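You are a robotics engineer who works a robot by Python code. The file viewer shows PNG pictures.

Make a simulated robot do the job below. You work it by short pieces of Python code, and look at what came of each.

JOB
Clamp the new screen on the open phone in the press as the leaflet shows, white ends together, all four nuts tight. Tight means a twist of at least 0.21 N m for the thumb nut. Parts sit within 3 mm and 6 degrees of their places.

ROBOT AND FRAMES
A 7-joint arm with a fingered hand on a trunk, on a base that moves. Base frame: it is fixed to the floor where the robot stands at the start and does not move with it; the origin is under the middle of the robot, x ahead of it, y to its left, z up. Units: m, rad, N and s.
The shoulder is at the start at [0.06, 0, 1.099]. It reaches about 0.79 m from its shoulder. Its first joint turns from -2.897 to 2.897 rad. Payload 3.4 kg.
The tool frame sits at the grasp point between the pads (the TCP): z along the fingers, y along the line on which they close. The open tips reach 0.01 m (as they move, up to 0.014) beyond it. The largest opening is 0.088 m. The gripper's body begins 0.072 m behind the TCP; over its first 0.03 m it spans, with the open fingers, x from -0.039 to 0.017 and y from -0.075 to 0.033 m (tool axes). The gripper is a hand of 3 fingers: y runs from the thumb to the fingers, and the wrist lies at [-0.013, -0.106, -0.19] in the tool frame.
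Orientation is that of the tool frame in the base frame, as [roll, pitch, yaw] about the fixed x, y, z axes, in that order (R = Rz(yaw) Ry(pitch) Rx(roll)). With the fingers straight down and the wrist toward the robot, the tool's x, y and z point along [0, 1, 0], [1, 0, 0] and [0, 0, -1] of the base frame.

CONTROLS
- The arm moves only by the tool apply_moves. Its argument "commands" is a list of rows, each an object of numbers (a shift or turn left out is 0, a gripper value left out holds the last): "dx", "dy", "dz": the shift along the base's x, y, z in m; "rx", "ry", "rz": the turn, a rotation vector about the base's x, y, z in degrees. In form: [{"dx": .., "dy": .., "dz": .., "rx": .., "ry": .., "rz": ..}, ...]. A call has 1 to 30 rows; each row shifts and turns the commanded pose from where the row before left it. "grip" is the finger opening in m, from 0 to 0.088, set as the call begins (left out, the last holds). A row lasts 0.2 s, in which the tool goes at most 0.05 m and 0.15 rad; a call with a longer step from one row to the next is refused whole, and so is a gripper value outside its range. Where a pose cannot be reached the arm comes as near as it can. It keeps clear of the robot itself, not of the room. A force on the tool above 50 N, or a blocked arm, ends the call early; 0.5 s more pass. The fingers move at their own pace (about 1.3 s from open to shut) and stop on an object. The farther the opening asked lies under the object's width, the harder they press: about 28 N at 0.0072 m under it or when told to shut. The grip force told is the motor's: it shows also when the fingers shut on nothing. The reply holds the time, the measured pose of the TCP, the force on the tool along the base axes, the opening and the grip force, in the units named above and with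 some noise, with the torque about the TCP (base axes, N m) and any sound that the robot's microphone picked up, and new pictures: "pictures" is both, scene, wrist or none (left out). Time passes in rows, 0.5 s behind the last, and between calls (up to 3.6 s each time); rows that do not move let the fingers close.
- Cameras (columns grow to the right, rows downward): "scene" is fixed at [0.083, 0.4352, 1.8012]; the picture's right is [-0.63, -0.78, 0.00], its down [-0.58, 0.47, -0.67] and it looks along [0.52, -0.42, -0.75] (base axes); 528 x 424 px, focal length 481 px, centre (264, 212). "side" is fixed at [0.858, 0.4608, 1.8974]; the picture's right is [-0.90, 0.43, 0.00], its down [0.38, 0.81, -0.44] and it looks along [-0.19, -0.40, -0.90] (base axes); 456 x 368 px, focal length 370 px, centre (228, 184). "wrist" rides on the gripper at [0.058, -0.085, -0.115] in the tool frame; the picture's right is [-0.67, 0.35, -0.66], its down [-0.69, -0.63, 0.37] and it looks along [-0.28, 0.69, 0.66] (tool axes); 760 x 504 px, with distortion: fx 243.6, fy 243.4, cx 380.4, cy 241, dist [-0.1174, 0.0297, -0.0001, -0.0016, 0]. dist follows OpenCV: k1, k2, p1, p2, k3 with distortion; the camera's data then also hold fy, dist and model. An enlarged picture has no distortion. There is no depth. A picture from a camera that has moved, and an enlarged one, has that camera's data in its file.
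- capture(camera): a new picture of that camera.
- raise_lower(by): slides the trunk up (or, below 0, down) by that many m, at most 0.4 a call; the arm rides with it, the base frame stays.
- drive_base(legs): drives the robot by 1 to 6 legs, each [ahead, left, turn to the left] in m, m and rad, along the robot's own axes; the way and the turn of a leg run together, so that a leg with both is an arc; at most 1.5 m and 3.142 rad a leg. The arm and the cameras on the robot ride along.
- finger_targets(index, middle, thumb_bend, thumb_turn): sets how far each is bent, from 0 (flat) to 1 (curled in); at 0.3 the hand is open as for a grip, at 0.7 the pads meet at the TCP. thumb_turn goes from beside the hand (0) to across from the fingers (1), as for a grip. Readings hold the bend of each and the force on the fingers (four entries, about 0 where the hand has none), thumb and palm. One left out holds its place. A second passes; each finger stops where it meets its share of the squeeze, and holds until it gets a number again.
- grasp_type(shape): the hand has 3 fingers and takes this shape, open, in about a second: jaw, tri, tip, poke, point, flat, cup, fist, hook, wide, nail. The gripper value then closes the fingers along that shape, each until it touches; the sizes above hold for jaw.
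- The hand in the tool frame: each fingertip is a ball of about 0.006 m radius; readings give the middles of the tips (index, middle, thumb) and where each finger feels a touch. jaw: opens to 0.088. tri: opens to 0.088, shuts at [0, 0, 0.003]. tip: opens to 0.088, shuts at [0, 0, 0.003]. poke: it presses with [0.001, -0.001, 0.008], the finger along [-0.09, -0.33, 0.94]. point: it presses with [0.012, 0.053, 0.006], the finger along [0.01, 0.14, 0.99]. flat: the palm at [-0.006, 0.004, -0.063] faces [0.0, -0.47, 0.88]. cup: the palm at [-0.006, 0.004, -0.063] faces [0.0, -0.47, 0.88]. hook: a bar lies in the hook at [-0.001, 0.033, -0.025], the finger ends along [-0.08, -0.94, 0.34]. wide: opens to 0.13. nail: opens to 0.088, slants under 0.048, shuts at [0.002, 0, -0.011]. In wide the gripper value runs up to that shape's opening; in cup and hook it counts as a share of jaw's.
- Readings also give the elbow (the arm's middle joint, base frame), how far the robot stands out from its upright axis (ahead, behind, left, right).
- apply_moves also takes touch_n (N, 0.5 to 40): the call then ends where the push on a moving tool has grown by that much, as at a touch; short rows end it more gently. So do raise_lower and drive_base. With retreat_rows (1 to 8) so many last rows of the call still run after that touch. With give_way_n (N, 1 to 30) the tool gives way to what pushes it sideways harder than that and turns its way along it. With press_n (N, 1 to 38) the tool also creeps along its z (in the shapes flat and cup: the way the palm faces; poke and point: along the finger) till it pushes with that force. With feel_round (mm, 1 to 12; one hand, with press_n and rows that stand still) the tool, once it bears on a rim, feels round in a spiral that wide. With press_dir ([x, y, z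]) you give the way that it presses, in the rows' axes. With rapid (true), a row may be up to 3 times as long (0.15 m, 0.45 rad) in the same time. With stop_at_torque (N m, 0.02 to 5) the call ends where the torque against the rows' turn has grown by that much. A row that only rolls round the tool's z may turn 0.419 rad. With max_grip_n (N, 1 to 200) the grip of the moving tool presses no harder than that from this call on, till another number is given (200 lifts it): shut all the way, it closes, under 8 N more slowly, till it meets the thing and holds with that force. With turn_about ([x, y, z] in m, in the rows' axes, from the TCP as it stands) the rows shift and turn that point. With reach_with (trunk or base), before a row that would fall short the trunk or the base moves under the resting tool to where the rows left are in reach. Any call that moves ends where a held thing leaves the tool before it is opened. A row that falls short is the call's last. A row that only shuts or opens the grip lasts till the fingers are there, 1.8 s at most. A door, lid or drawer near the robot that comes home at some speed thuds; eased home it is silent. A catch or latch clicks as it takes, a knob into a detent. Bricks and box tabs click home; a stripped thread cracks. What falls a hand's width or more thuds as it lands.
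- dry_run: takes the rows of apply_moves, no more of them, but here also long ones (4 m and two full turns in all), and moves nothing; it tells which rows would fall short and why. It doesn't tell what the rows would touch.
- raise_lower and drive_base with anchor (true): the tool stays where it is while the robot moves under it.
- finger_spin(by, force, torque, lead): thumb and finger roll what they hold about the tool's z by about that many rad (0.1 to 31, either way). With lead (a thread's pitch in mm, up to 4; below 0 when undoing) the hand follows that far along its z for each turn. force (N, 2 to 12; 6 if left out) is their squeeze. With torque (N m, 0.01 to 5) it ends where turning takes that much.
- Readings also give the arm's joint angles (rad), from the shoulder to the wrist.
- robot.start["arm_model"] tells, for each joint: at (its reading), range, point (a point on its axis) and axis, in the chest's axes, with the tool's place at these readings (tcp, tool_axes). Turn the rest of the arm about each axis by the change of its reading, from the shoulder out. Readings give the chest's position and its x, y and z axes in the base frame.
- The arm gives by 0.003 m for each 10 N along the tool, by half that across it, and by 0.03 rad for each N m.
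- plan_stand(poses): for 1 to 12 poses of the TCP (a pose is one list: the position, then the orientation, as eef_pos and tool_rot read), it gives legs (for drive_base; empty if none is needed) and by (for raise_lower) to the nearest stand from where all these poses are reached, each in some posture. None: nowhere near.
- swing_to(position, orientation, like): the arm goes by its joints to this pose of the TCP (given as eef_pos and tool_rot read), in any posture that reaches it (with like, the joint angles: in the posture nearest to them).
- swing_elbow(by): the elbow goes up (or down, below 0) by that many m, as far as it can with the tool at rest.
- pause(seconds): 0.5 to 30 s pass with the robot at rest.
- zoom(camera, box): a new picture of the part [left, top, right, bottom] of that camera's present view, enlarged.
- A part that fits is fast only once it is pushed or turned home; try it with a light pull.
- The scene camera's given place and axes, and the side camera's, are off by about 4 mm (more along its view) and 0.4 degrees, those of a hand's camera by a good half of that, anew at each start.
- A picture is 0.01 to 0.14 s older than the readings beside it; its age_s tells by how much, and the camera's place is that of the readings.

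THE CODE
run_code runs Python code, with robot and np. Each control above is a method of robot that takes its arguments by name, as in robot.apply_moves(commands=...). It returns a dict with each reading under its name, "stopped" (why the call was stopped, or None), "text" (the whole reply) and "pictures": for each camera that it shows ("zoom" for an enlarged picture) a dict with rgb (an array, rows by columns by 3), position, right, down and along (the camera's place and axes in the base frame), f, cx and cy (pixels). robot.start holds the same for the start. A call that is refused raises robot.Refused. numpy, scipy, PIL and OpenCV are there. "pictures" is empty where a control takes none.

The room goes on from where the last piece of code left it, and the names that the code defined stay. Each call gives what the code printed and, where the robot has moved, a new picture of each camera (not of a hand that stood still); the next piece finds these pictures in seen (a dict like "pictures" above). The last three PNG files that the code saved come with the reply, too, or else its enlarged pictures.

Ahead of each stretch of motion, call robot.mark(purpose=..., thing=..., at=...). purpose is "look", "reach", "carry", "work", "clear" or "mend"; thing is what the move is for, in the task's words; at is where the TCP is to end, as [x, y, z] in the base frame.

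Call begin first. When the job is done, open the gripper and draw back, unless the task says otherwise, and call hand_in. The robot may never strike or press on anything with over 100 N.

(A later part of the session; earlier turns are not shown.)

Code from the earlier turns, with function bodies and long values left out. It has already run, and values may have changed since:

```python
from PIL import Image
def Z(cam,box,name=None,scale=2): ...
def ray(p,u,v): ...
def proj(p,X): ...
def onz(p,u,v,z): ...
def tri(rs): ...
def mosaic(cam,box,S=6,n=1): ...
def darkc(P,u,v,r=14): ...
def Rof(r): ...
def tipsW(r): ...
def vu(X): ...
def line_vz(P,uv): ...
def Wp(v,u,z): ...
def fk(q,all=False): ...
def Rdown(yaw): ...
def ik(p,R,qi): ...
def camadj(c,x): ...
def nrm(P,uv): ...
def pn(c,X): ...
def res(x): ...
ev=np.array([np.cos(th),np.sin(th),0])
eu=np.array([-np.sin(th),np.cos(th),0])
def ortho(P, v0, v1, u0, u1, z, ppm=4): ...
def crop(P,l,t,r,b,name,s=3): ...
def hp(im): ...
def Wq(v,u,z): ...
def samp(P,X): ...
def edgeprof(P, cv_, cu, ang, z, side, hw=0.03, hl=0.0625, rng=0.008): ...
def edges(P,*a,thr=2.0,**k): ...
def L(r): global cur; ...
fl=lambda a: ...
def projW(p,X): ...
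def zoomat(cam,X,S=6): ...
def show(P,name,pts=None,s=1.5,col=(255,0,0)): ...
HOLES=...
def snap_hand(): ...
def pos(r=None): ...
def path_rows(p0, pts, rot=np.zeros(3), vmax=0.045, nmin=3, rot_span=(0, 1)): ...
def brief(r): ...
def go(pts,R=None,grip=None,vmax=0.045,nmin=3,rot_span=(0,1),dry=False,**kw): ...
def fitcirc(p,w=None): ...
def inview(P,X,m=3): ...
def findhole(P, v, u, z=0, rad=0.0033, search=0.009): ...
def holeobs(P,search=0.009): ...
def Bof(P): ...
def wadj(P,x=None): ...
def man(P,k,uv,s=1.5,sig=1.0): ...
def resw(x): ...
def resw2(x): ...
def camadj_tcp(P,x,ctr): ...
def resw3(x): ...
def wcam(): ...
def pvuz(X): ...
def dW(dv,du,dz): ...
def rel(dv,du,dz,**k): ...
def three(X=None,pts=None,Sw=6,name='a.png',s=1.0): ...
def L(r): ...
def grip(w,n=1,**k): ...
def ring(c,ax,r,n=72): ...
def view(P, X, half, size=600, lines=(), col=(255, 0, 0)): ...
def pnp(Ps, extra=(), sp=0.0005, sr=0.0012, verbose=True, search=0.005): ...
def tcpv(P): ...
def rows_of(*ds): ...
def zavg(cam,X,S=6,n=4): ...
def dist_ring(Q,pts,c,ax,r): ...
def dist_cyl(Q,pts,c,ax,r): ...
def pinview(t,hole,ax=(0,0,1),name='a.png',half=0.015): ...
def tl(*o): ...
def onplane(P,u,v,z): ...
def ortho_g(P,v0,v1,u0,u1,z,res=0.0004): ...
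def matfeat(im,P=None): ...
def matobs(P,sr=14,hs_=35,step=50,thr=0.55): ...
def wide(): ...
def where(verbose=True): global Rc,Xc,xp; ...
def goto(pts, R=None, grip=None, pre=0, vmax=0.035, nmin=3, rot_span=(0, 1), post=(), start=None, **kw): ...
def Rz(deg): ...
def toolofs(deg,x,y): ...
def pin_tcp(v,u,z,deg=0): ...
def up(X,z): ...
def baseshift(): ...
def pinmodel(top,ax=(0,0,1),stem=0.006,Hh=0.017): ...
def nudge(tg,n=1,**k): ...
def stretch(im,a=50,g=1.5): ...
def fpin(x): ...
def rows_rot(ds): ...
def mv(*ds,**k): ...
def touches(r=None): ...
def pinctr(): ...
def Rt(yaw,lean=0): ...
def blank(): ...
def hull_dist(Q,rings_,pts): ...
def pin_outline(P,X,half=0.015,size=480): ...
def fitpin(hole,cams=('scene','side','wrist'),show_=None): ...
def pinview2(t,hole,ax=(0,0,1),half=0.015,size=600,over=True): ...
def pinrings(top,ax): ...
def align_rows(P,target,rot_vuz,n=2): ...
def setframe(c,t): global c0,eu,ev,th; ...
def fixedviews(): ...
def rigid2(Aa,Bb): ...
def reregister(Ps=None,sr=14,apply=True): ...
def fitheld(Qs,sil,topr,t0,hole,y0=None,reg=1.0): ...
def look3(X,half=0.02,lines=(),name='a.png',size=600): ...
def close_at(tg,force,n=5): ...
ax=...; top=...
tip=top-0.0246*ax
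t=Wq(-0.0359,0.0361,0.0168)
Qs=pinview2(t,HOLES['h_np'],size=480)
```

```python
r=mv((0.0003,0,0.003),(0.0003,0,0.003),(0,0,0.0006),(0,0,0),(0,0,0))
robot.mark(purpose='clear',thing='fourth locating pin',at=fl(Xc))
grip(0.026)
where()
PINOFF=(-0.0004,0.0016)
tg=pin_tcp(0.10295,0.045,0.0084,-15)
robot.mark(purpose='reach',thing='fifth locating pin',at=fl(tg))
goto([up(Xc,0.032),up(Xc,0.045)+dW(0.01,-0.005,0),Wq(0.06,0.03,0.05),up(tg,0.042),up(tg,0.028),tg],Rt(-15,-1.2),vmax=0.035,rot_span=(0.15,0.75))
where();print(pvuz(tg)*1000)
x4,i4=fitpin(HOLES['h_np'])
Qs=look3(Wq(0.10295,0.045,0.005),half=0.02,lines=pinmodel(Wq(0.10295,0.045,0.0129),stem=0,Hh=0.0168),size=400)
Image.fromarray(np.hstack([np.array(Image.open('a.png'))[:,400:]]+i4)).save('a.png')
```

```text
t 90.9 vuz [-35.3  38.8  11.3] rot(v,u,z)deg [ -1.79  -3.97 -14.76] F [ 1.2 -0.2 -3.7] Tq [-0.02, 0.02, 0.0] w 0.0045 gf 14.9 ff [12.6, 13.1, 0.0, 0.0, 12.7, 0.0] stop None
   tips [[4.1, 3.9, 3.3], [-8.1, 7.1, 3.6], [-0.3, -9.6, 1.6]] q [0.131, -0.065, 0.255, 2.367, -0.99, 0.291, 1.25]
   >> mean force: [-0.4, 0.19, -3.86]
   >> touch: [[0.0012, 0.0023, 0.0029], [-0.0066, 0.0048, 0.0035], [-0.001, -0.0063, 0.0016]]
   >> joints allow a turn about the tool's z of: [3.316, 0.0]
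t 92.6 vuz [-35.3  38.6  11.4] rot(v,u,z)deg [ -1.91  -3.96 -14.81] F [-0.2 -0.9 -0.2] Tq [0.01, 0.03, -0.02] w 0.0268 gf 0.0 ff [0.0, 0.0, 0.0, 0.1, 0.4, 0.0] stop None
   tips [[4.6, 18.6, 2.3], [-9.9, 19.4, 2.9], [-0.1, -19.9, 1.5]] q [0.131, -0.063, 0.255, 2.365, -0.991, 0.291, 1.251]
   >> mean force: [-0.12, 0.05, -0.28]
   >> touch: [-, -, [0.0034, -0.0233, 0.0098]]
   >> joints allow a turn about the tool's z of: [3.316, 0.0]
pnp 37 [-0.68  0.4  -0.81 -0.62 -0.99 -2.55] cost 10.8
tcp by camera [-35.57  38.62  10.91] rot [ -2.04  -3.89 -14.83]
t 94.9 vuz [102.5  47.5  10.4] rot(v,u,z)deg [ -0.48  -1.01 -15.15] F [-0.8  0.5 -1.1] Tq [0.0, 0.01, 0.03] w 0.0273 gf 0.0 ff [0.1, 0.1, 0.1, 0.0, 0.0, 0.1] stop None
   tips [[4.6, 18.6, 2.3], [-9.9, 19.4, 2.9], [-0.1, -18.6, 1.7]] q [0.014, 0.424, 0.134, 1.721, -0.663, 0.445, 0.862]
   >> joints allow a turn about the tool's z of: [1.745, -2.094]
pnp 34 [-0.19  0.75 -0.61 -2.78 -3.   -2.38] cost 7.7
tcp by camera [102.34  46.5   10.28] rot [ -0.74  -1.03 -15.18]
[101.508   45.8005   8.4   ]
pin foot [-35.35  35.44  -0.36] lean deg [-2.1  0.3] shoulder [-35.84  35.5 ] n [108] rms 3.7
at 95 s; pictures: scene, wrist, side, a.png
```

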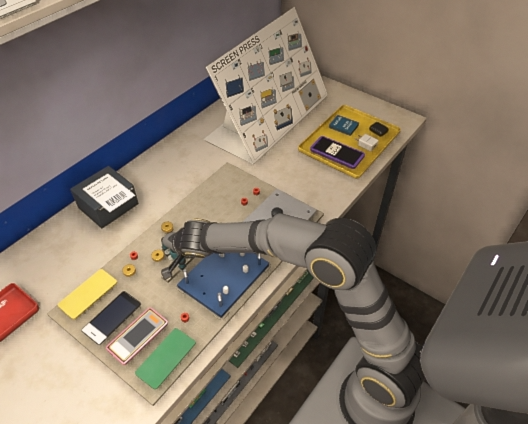

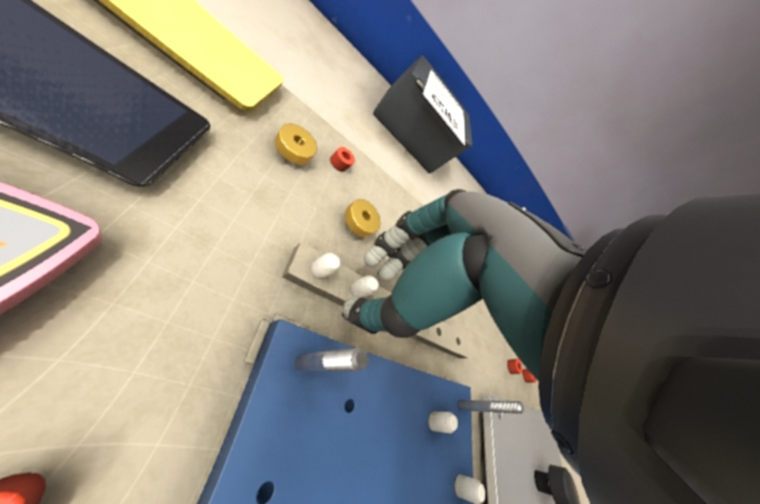

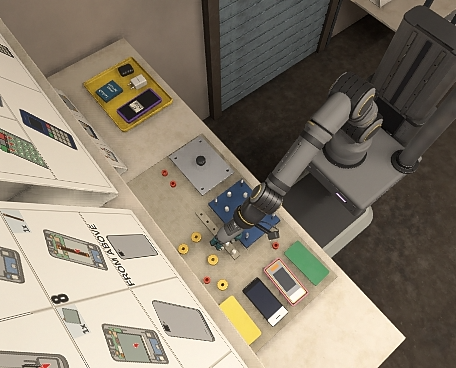

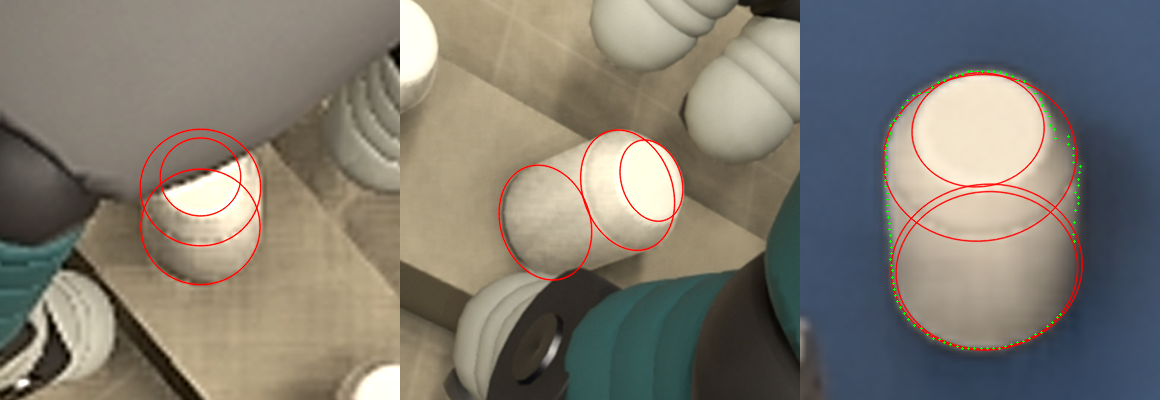

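```python
nudge(tg)
grip(0.0,max_grip_n=15)
where();m=pinctr()
xo=(Rc.T@(m-Xc))
if -0.004<xo[0]<0.002:
    PINOFF=((xo[0]-0.0015)/2,(xo[1]+0.0014)/2)
    tg=pin_tcp(0.036,0.036,0.0255,-15)
    robot.mark(purpose='carry',thing='fifth locating pin',at=fl(up(tg,0.011)))
    goto([up(Xc,0.026),up(Xc,0.042),up(tg,0.044),up(tg,0.033),tg],vmax=0.025)
    where();print(pvuz(tg)*1000);m=pinctr()
    t=Xc+Rc@np.array([PINOFF[0],PINOFF[1],-0.0055]);print(pvuz(t)*1000)
Qs=pinview2(t,HOLES['h_xp'])
```

```text
t 95.7 vuz [101.5  46.2   8.7] rot(v,u,z)deg [ -0.48  -1.01 -15.15] F [-0.4  0.7 -0.3] Tq [-0.02, -0.01, 0.0] w 0.0273 gf 0.1 ff [0.0, 0.1, 0.0, 0.0, 0.0, 0.0] stop None
   tips [[4.6, 18.6, 2.3], [-9.9, 19.4, 2.9], [-0.1, -18.6, 1.7]] q [0.014, 0.424, 0.131, 1.73, -0.667, 0.436, 0.867]
   >> joints allow a turn about the tool's z of: [1.745, -2.094]
t 97.4 vuz [101.2  46.3   8.6] rot(v,u,z)deg [ -0.48  -1.01 -15.15] F [ 0.7 -0.9  0. ] Tq [0.02, 0.02, 0.03] w 0.0072 gf 10.4 ff [6.5, 3.8, 0.0, 0.0, 9.8, 0.1] stop None
   tips [[5.2, 8.1, 3.2], [-9.2, 6.8, 2.4], [1.2, -9.0, 1.9]] q [0.012, 0.422, 0.131, 1.73, -0.667, 0.436, 0.867]
   >> mean force: [0.23, -0.06, 0.18]
   >> touch: [[0.0027, 0.0056, 0.0019], [-0.0062, 0.0037, 0.0029], [-0.0003, -0.0055, 0.0027]]
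   >> joints allow a turn about the tool's z of: [1.745, -2.094]
pnp 35 [ 0.08 -0.07 -0.75 -2.55 -2.46 -1.55] cost 9.5
tcp by camera [101.15  45.74   8.13] rot [ -0.7   -1.06 -15.18]
pin by touch: tool [-0.9  0.6] 6.1 world [101.6  44.7   5.6]
t 99.3 vuz [34.1 37.2 25.4] rot(v,u,z)deg [ -0.48  -1.01 -15.15] F [ 0.6 -0.   0.6] Tq [-0.01, -0.02, 0.0] w 0.0076 gf 10.5 ff [5.4, 4.2, 0.1, 0.0, 8.2, 0.0] stop None
   tips [[4.1, 9.2, 3.0], [-9.7, 7.4, 2.8], [-0.3, -7.9, 2.3]] q [0.047, 0.166, 0.143, 2.026, -0.654, 0.389, 0.873]
   >> touch: [[0.0019, 0.0059, 0.0033], [-0.0068, 0.0043, 0.0037], [-0.0012, -0.0048, 0.0019]]
   >> joints allow a turn about the tool's z of: [2.443, 0.0]
pnp 37 [-1.08 -0.09 -0.19 -1.42 -3.54 -0.86] cost 13.0
tcp by camera [34.23 37.07 25.  ] rot [ -0.67  -1.16 -15.18]
[35.3362 37.4142 25.5   ]
pin by touch: tool [-1.7  1.2] 6.0 world [34.9 35.1 22.1]
[34.7862 35.7327 30.5269]
at 99 s; pictures: scene, wrist, side, a.png
```

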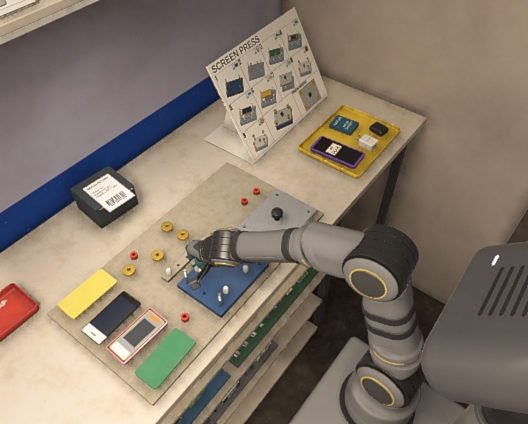

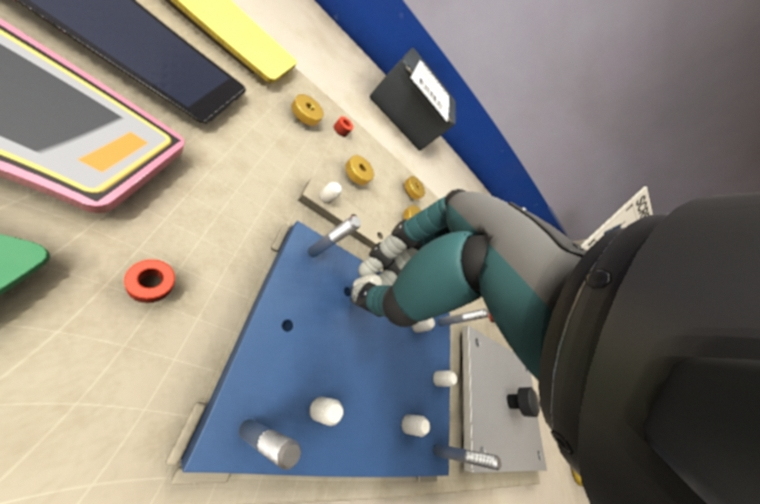

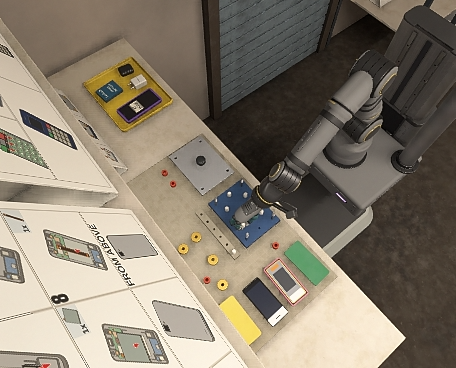

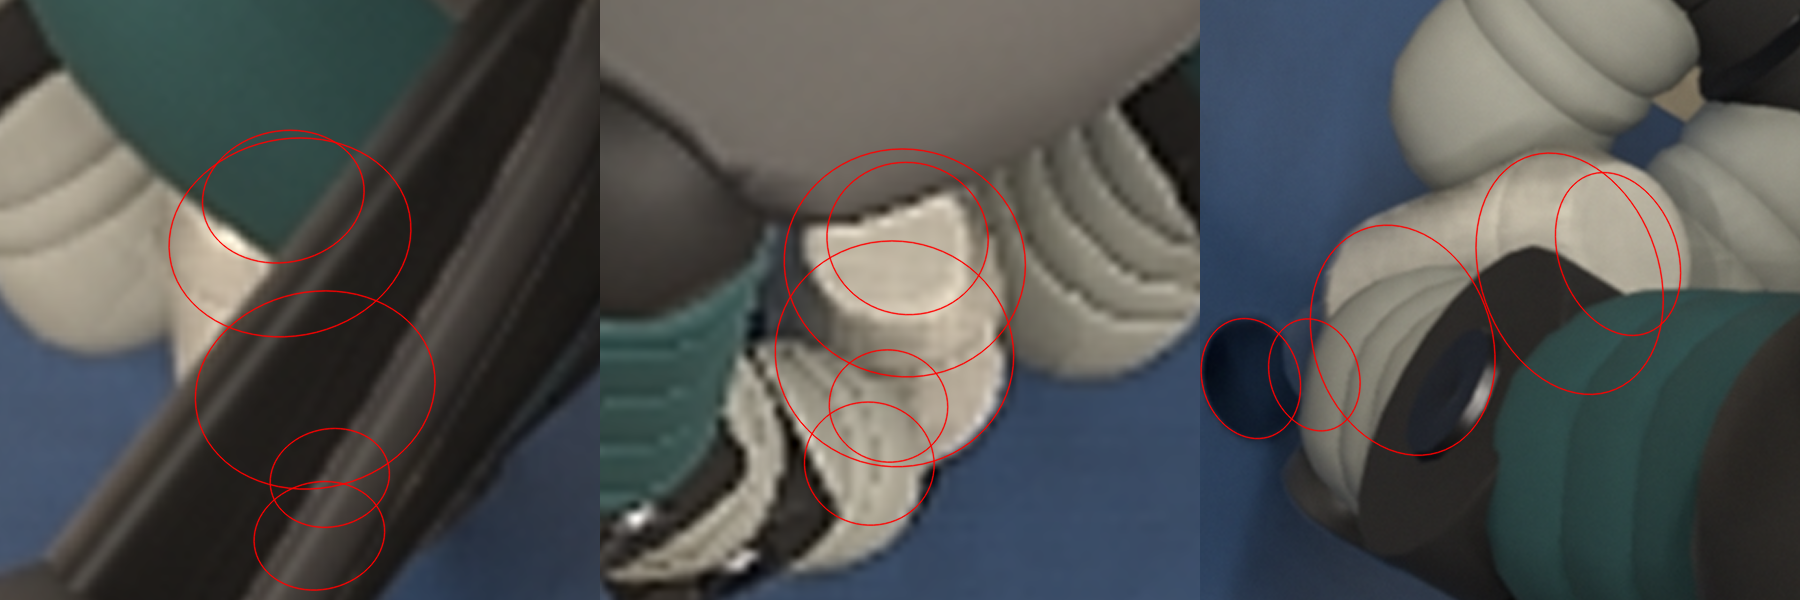

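```python
top,ax=fitheld(Qs,[[(168,290),(174,370)],[(405,300),(405,370),(385,425),(345,460)],[(125,300),(132,255),(165,222),(215,198),(290,165),(365,150),(430,165),(475,205),(492,260)]],
 [[(215,228)],[(207,245),(368,240),(290,315),(345,295)],[(372,230)]],t,HOLES['h_xp'])
```

```text
top [35.55 35.16 30.61] lean [ 0.5 -2.3] foot [35.4  35.83 13.82] tip [35.33 36.13  6.03] res [ 0. -1.  2.  7.  2. -2.  0.  2.  3.  0. -0.  1.  1. -5. -2. -4. -1.  1. -8. -1. -0.  1. -1.]
at 99 s; pictures: a.png
```

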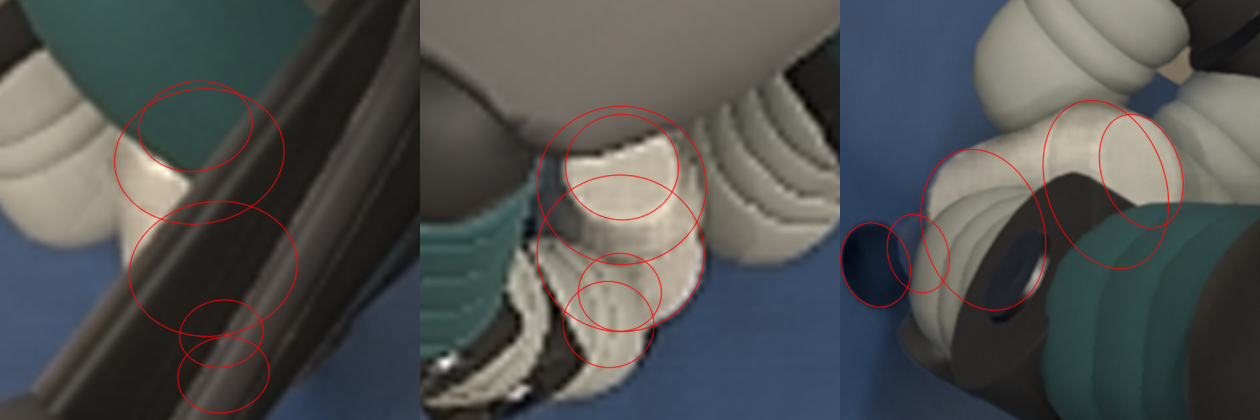

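```python
def insert_pin(hole,top,ax,name):
    tip=top-0.0246*ax;h=(top-Xc)[2]
    lean=np.degrees(np.arcsin([ax@ev,ax@eu]))
    r=mv(*align_rows(tip,Wq(hole[0]+0.0001,hole[1]+0.0005,0.003),(0.85*lean[1],-0.85*lean[0],0)),(0,0,-0.001),(0,0,-0.002),(0,0,-0.002),(0,0,-0.002),(0,0,-0.002),touch_n=3)
    where();m=pinctr();zt=pvuz(Xc)[2]+h;print('pin top z',zt)
    if zt<0.0236:
        F=np.array(cur['wrist_force']);fv,fu=np.clip([F@ev,F@eu],-2.5,2.5)
        robot.mark(purpose='work',thing=name,at=fl(up(Xc,0.0168-h)))
        tot=zt-0.0168+(11-F[2])*0.00045;n=int(np.ceil(tot/0.002))
        r=mv((fv*0.00025,fu*0.00025,-tot/n),*[(0,0,-tot/n)]*(n-1),touch_n=17)
        where();pinctr()
        return pinview2(Wq(*hole,0.0168),hole,size=480)
    return pinview2(Wq(*hole,zt),hole,size=480)
Qs=insert_pin(HOLES['h_xp'],top,ax,'fifth locating pin')
```

```text
t 101.3 vuz [35.5 37.9 16.4] rot(v,u,z)deg [ -2.32  -1.75 -15.17] F [-1.1 -0.1 -0.5] Tq [-0.04, 0.0, 0.02] w 0.0074 gf 14.9 ff [6.4, 6.6, 0.0, 0.0, 12.3, 0.1] stop stopped in row 7: the force on the tool changed by as much as was asked; the commanded pose now lies on the row's line, as far along as the tool got
   tips [[6.0, 8.1, 1.7], [-8.4, 7.7, 2.9], [0.0, -7.7, 0.3]] q [-0.003, 0.183, 0.108, 2.037, -0.778, 0.382, 0.993]
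   >> touch: [[0.0026, 0.0045, 0.0021], [-0.0061, 0.0046, 0.0036], [-0.0009, -0.0041, 0.0018]]
   >> joints allow a turn about the tool's z of: [2.443, 0.0]
   >> stopped in row 7: the force on the tool changed by as much as was asked; the commanded pose now lies on the row's line, as far along as the tool got
pnp 34 [-1.73 -1.02 -1.05 -0.49 -2.29  0.11] cost 11.9
tcp by camera [35.29 37.58 16.86] rot [ -2.34  -1.82 -15.22]
pin by touch: tool [-1.8  1.3] 5.4 world [36.1 35.4 14.5]
pin top z 0.02246933874735102
t 102.8 vuz [36.1 37.2 11.5] rot(v,u,z)deg [ -2.18  -2.   -15.17] F [-2.2 -0.9  8.1] Tq [-0.02, -0.04, -0.01] w 0.0075 gf 14.9 ff [6.0, 6.3, 0.1, 0.0, 13.9, 0.0] stop None
   tips [[6.5, 6.3, 1.9], [-10.4, 6.8, 2.5], [-0.3, -8.1, 1.0]] q [-0.021, 0.199, 0.091, 2.046, -0.827, 0.361, 1.049]
   >> touch: [[0.0023, 0.0049, 0.0016], [-0.0072, 0.0046, 0.0033], [-0.0004, -0.0033, 0.0024]]
   >> joints allow a turn about the tool's z of: [2.618, 0.0]
   >> heard: snap
pnp 33 [-0.51  0.04 -0.31 -0.79 -2.02 -0.82] cost 10.6
tcp by camera [35.29 38.23 10.56] rot [ -2.25  -2.09 -15.21]
pin by touch: tool [-2.4  1.9] 5.5 world [36.6 35.3  8.3]
at 103 s; pictures: scene, wrist, side, a.png
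```

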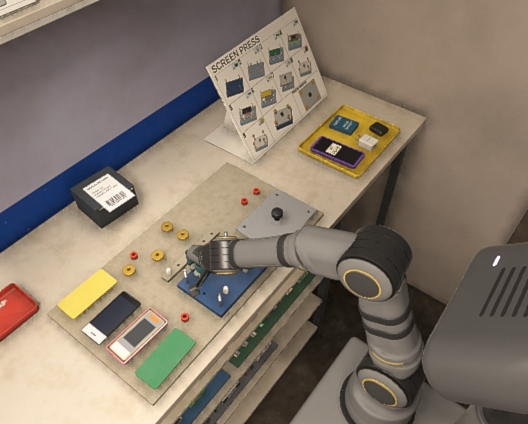

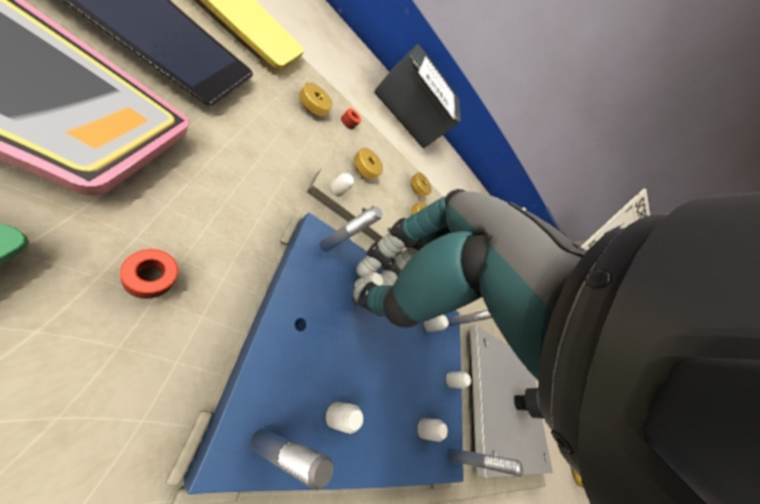

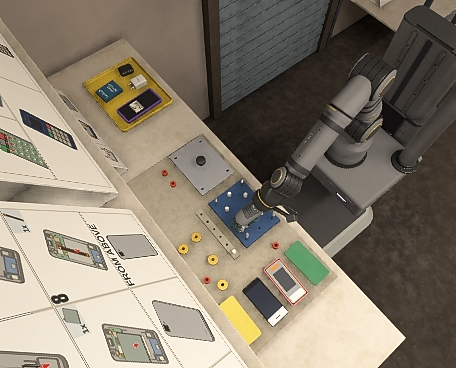

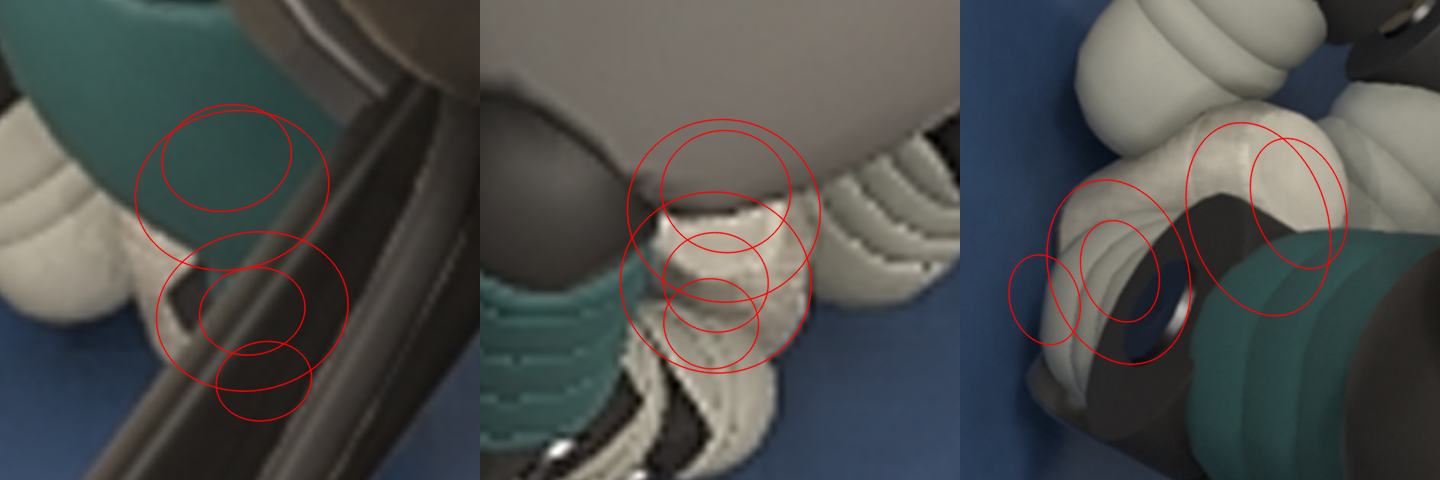

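```python
r=mv((-0.0006,-0.0003,-0.0008),(-0.0005,-0.0003,-0.0008),(0,0,0))
where()
Qs=pinview2(Wq(0.0361,0.0361,0.0168),HOLES['h_xp'],size=480)
```

```text
t 103.6 vuz [35.1 37.8  9.8] rot(v,u,z)deg [ -2.19  -2.06 -15.29] F [ 0.8 -0.9 10.5] Tq [-0.02, -0.03, 0.0] w 0.0075 gf 14.9 ff [8.5, 7.7, 0.0, 0.0, 12.8, 0.0] stop None
   tips [[6.5, 6.3, 1.9], [-10.4, 6.8, 2.5], [-0.1, -8.0, 0.8]] q [-0.026, 0.195, 0.086, 2.051, -0.838, 0.356, 1.059]
   >> touch: [[0.0029, 0.0058, 0.003], [-0.0073, 0.005, 0.0036], [-0.0012, -0.0042, 0.0009]]
   >> joints allow a turn about the tool's z of: [2.618, 0.0]
pnp 35 [ 0.69 -0.89 -1.88 -2.   -1.63 -0.55] cost 13.8
tcp by camera [34.53 37.98  9.46] rot [ -2.25  -2.21 -15.21]
at 104 s; pictures: scene, wrist, side, a.png
```

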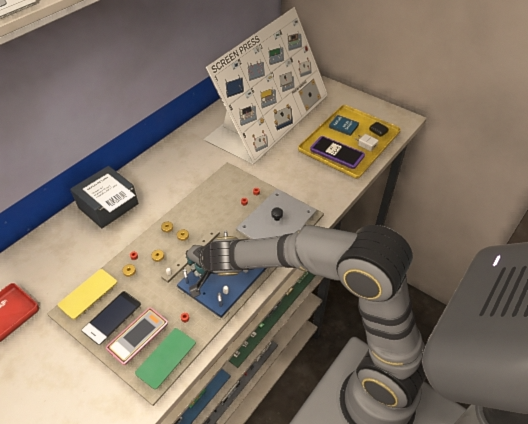

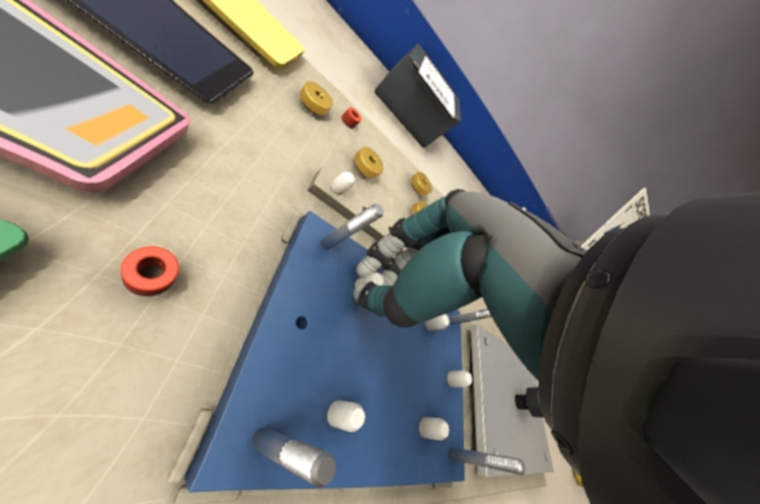

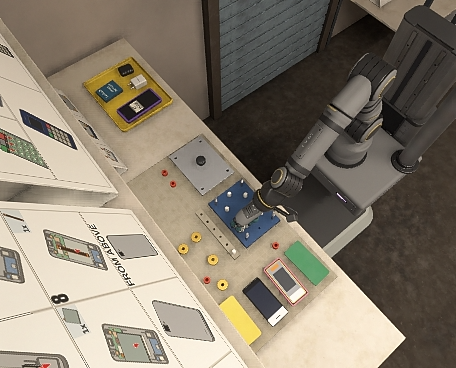

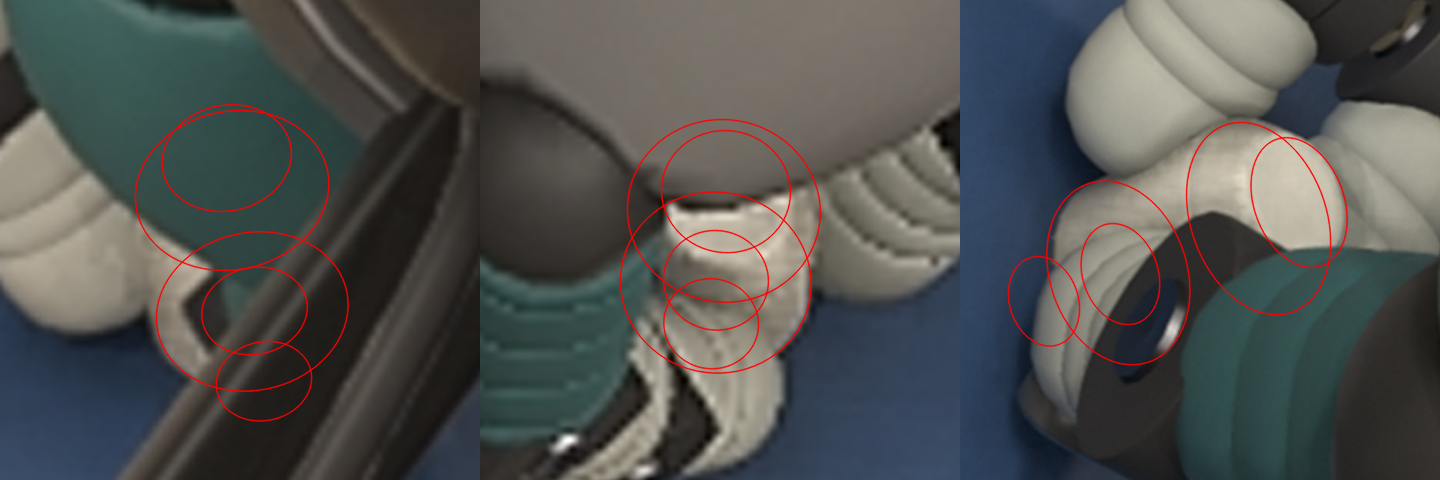

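```python
r=mv((0.0003,0,0.003),(0.0003,0,0.0025),(0,0,0.0003),(0,0,0),(0,0,0))
robot.mark(purpose='clear',thing='fifth locating pin',at=fl(Xc))
grip(0.026)
where()
PINOFF=(-0.0004,0.0016)
tg=pin_tcp(0.10295,0.075,0.0084,-15)
robot.mark(purpose='reach',thing='sixth locating pin',at=fl(tg))
goto([up(Xc,0.04),up(Xc,0.078),up(tg,0.078),up(tg,0.04),tg+dW(-0.0006,-0.0004,-0.001)],Rt(-15,-1.2),vmax=0.035,rot_span=(0.15,0.75))
where();print(pvuz(tg)*1000)
x5,i5=fitpin(HOLES['h_xp'])
Qs=look3(Wq(0.10295,0.075,0.005),half=0.02,lines=pinmodel(Wq(0.10295,0.075,0.0129),stem=0,Hh=0.0168),size=400)
Image.fromarray(np.hstack([np.array(Image.open('a.png'))[:,400:]]+i5)).save('a.png')
```

```text
t 104.7 vuz [33.6 38.8 10.5] rot(v,u,z)deg [ -2.27  -1.82 -15.06] F [-0.5 -0.2 -0.2] Tq [0.02, 0.0, 0.02] w 0.0073 gf 15.6 ff [9.7, 7.1, 0.0, 0.0, 12.1, 0.0] stop None
   tips [[4.3, 7.8, 3.5], [-10.3, 6.8, 2.8], [-0.1, -8.0, 0.8]] q [-0.017, 0.194, 0.094, 2.046, -0.815, 0.365, 1.033]
   >> mean force: [-1.03, 0.1, 0.17]
   >> touch: [[0.0017, 0.0062, 0.0018], [-0.0063, 0.0051, 0.0034], [-0.0004, -0.0044, 0.0005]]
   >> joints allow a turn about the tool's z of: [2.618, 0.0]
t 106.0 vuz [33.8 38.6 10.4] rot(v,u,z)deg [ -2.27  -1.82 -15.17] F [ 0.2 -0.1  0. ] Tq [0.0, 0.01, 0.0] w 0.028 gf 0.1 ff [0.0, 0.0, 0.0, 0.0, 0.0, 0.0] stop None
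   tips [[5.3, 18.6, 3.0], [-9.1, 18.6, 2.9], [0.9, -19.5, 2.4]] q [-0.017, 0.195, 0.094, 2.046, -0.815, 0.365, 1.033]
   >> mean force: [-0.13, 0.22, 0.1]
   >> joints allow a turn about the tool's z of: [2.618, 0.0]
pnp 34 [-0.09  0.45 -0.49  0.35 -2.97 -1.59] cost 11.5
tcp by camera [35.03 37.94 10.44] rot [ -2.29  -1.88 -15.21]
t 108.6 vuz [99.8 76.3  7.8] rot(v,u,z)deg [ -0.05  -1.25 -14.93] F [0.2 0.4 0.3] Tq [0.02, 0.02, 0.0] w 0.0266 gf 0.0 ff [0.0, 0.0, 0.0, 0.1, 0.1, 0.0] stop None
   tips [[5.3, 18.6, 3.0], [-9.1, 18.6, 2.9], [-0.2, -19.9, 3.5]] q [-0.08, 0.431, 0.098, 1.719, -0.686, 0.454, 0.941]
   >> joints allow a turn about the tool's z of: [1.571, -2.094]
pnp 33 [-0.15 -0.83 -1.73 -0.45 -2.1  -1.34] cost 4.0
tcp by camera [101.19  75.19   7.65] rot [ -0.27  -1.16 -14.81]
[101.508   75.8005   8.4   ]
pin foot [36.34 35.98  0.31] lean deg [0.  1.8] shoulder [36.35 36.39] n [88, 121] rms 2.3
at 109 s; pictures: scene, wrist, side, a.png
```

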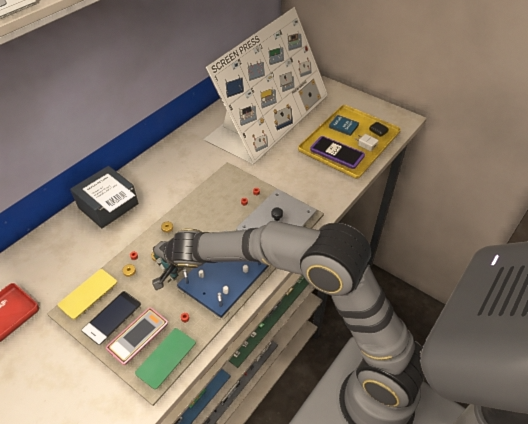

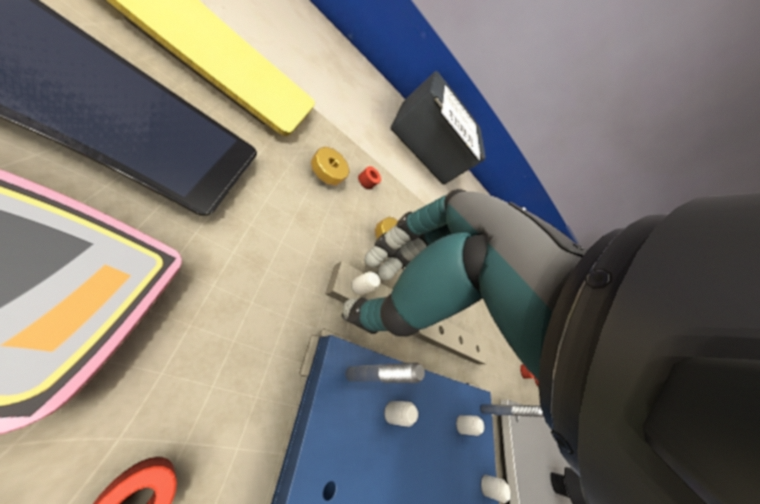

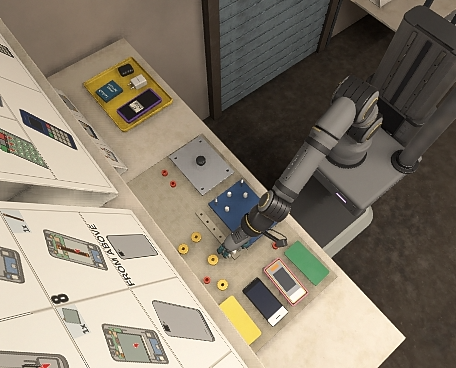

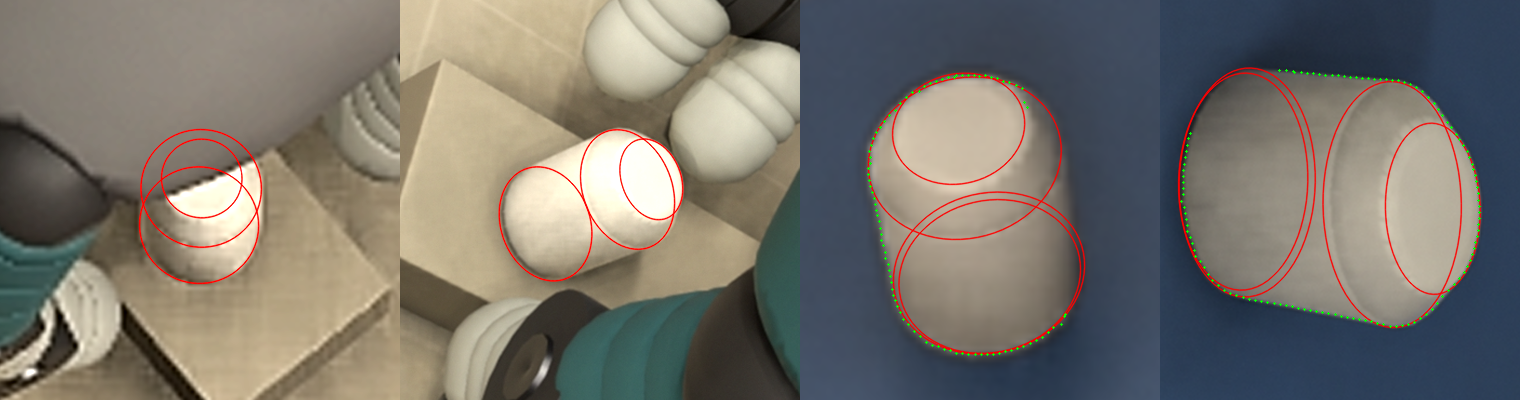

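```python
grip(0.0,max_grip_n=15)
where();m=pinctr()
xo=(Rc.T@(m-Xc))
if -0.004<xo[0]<0.0025:
    PINOFF=((xo[0]-0.0012)/2,(xo[1]+0.0016)/2)
    tg=pin_tcp(0.0,0.0685,0.0255,-15)
    robot.mark(purpose='carry',thing='sixth locating pin',at=fl(up(tg,0.011)))
    goto([up(Xc,0.03),up(Xc,0.088),up(tg,0.088),up(tg,0.045),tg+dW(0.0008,0,0)],vmax=0.035)
    where();print(pvuz(tg)*1000);m=pinctr()
    t=Xc+Rc@np.array([PINOFF[0],PINOFF[1],-0.0058]);print(pvuz(t)*1000)
Qs=pinview2(t,HOLES['h_p'])
```

```text
t 110.2 vuz [99.5 76.4  8.1] rot(v,u,z)deg [ -0.05  -1.25 -14.81] F [-1.  -0.6  0.1] Tq [-0.01, 0.0, 0.01] w 0.0022 gf 10.7 ff [6.7, 2.5, 0.0, 0.0, 10.0, 0.0] stop None
   tips [[5.5, 11.3, 3.6], [-10.5, 6.3, 3.5], [0.2, -6.9, 3.0]] q [-0.08, 0.431, 0.098, 1.719, -0.686, 0.454, 0.939]
   >> mean force: [-0.1, 0.01, 0.17]
   >> touch: [[0.0035, 0.0079, 0.003], [-0.0062, 0.0053, 0.0028], [0.0002, -0.0029, 0.0027]]
   >> joints allow a turn about the tool's z of: [1.571, -2.094]
pnp 34 [ 0.11 -0.89 -1.96 -0.46 -2.23 -1.38] cost 4.7
tcp by camera [101.07  75.18   7.73] rot [ -0.26  -1.17 -14.81]
pin by touch: tool [-0.4  3.2] 6.1 world [104.1  73.9   5. ]
t 112.8 vuz [-1.6 71.1 24.6] rot(v,u,z)deg [ -0.05  -1.25 -14.81] F [ 0.   0.2 -0.5] Tq [-0.03, -0.03, -0.03] w 0.0018 gf 10.7 ff [6.8, 3.4, 0.0, 0.1, 9.5, 0.0] stop None
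   tips [[5.8, 11.1, 3.2], [-9.5, 5.4, 2.9], [0.2, -6.9, 3.0]] q [-0.014, 0.056, 0.182, 2.162, -0.752, 0.405, 1.058]
   >> touch: [[0.0034, 0.0084, 0.0027], [-0.006, 0.0044, 0.0029], [-0.0003, -0.002, 0.0032]]
   >> joints allow a turn about the tool's z of: [2.793, 0.0]
pnp 37 [-1.42  0.95 -0.09 -2.77 -2.59  0.51] cost 3.9
tcp by camera [-1.41 70.73 24.7 ] rot [ -0.28  -1.23 -14.79]
[-2.1058 69.9124 25.5   ]
pin by touch: tool [-0.2  3.8] 5.8 world [ 2.3 69.5 21.8]
[ 0.5793 69.3691 30.5484]
at 113 s; pictures: scene, wrist, side, a.png
```

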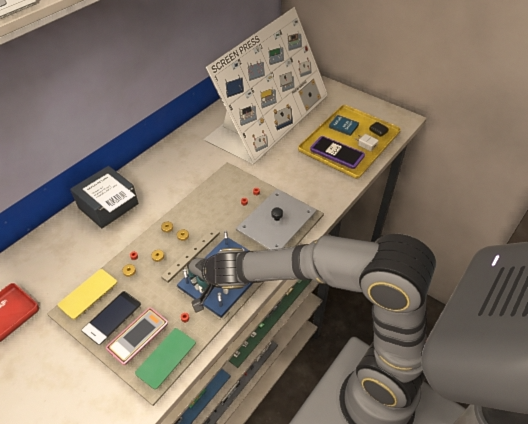

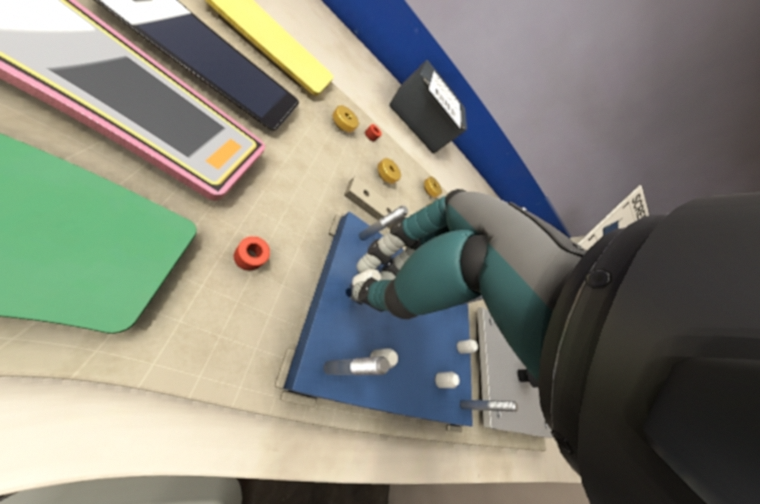

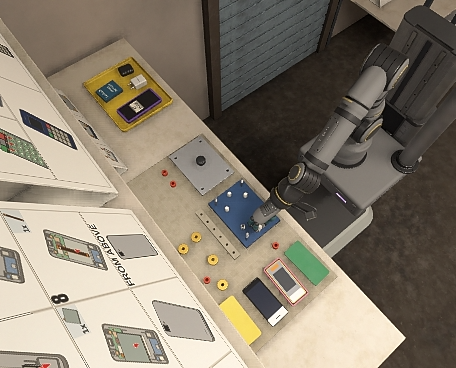

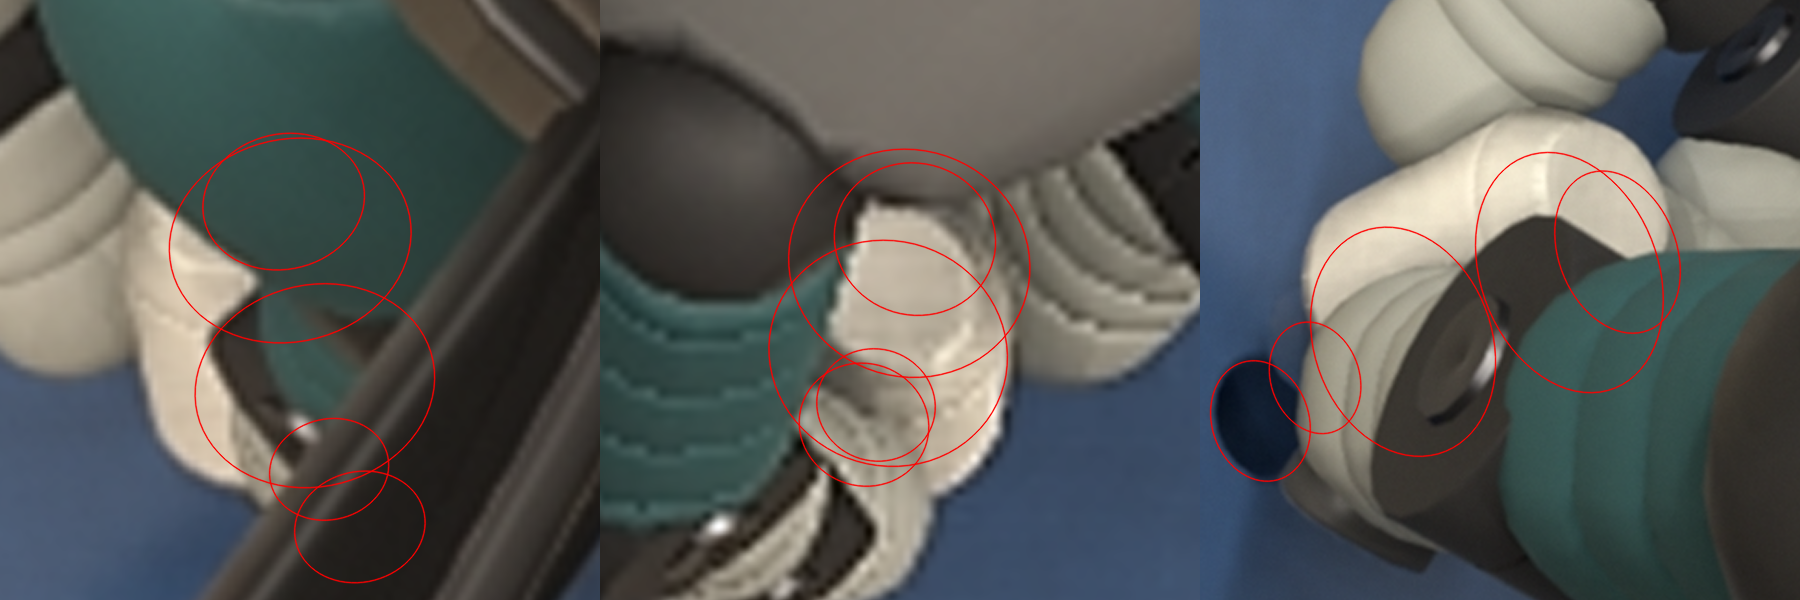

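```python
top,ax=fitheld(Qs,[[(125,265),(138,360),(150,425),(180,468),(230,490)],[(412,340),(403,410),(380,460),(340,495)],[(103,280),(110,230),(135,205),(200,173),(280,132),(345,110),(400,125),(450,170),(468,220)]],
 [[(165,222)],[(372,280),(350,340),(300,352),(300,205)],[(347,185)]],t,HOLES['h_p'])
```

```text
top [ 2.66 70.29 30.31] lean [ 1.7 -2.2] foot [ 2.15 70.93 13.53] tip [ 1.91 71.23  5.74] res [ 1. -1.  3.  5.  5.  6.  6. -1.  1. -1. -2.  0. -2.  2. -2. -1. -5. -2. -7. -6. -3. -0.  1. -1.  0. -0.]
at 113 s; pictures: a.png
```

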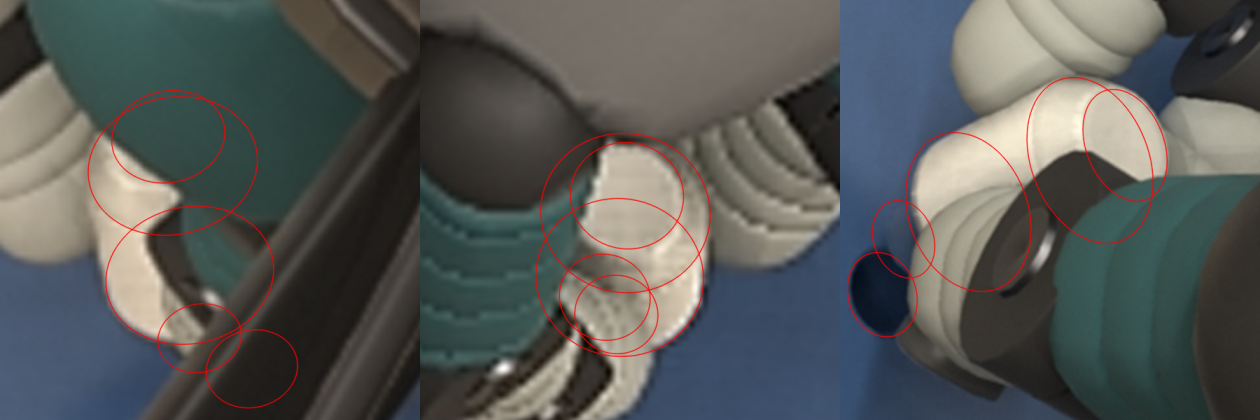

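```python
Qs=insert_pin((-0.0002,0.0684),top,ax,'sixth locating pin')
```

```text
t 114.8 vuz [-3.6 68.2 17.9] rot(v,u,z)deg [ -1.97  -3.14 -14.7 ] F [0.3 1.6 0.4] Tq [-0.01, -0.05, -0.01] w 0.0026 gf 13.9 ff [11.2, 5.5, 0.0, 0.1, 12.9, 0.1] stop stopped in row 7: the force on the tool changed by as much as was asked; the commanded pose now lies on the row's line, as far along as the tool got
   tips [[5.6, 9.6, 2.9], [-8.7, 4.7, 3.4], [0.5, -6.7, 2.1]] q [-0.042, 0.059, 0.173, 2.203, -0.949, 0.393, 1.25]
   >> touch: [[0.0038, 0.0083, 0.0034], [-0.0055, 0.0043, 0.0033], [0.0011, -0.0031, 0.0029]]
   >> joints allow a turn about the tool's z of: [2.967, -0.175]
   >> stopped in row 7: the force on the tool changed by as much as was asked; the commanded pose now lies on the row's line, as far along as the tool got
pnp 33 [-1.04  0.4  -0.8  -1.89 -0.49 -0.29] cost 2.9
tcp by camera [-3.54 68.61 16.37] rot [ -2.14  -3.02 -14.82]
pin by touch: tool [0.5 3.1] 6.2 world [-0.3 68.2 13.3]
pin top z 0.021980550404517407
t 116.2 vuz [-3.1 68.8 10.6] rot(v,u,z)deg [ -1.98  -3.19 -14.93] F [-0.6 -0.4  7. ] Tq [-0.04, -0.03, 0.0] w 0.0033 gf 14.7 ff [13.2, 9.7, 0.0, 0.1, 15.7, 0.1] stop None
   tips [[5.4, 12.1, 3.2], [-9.6, 4.9, 1.6], [2.5, -5.8, 2.1]] q [-0.049, 0.073, 0.168, 2.213, -1.012, 0.38, 1.318]
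   >> touch: [[0.003, 0.0091, 0.0029], [-0.0047, 0.0038, 0.0038], [0.0025, -0.004, 0.0028]]
   >> joints allow a turn about the tool's z of: [2.967, -0.175]
   >> heard: snap
pnp 36 [ 0.2  -0.17 -0.43 -3.06 -0.58 -1.76] cost 4.5
tcp by camera [-4.05 68.69 10.12] rot [ -2.11  -3.24 -14.88]
pin by touch: tool [1.8 2.6] 6.6 world [-0.9 69.6  7.1]
at 116 s; pictures: scene, wrist, side, a.png
```

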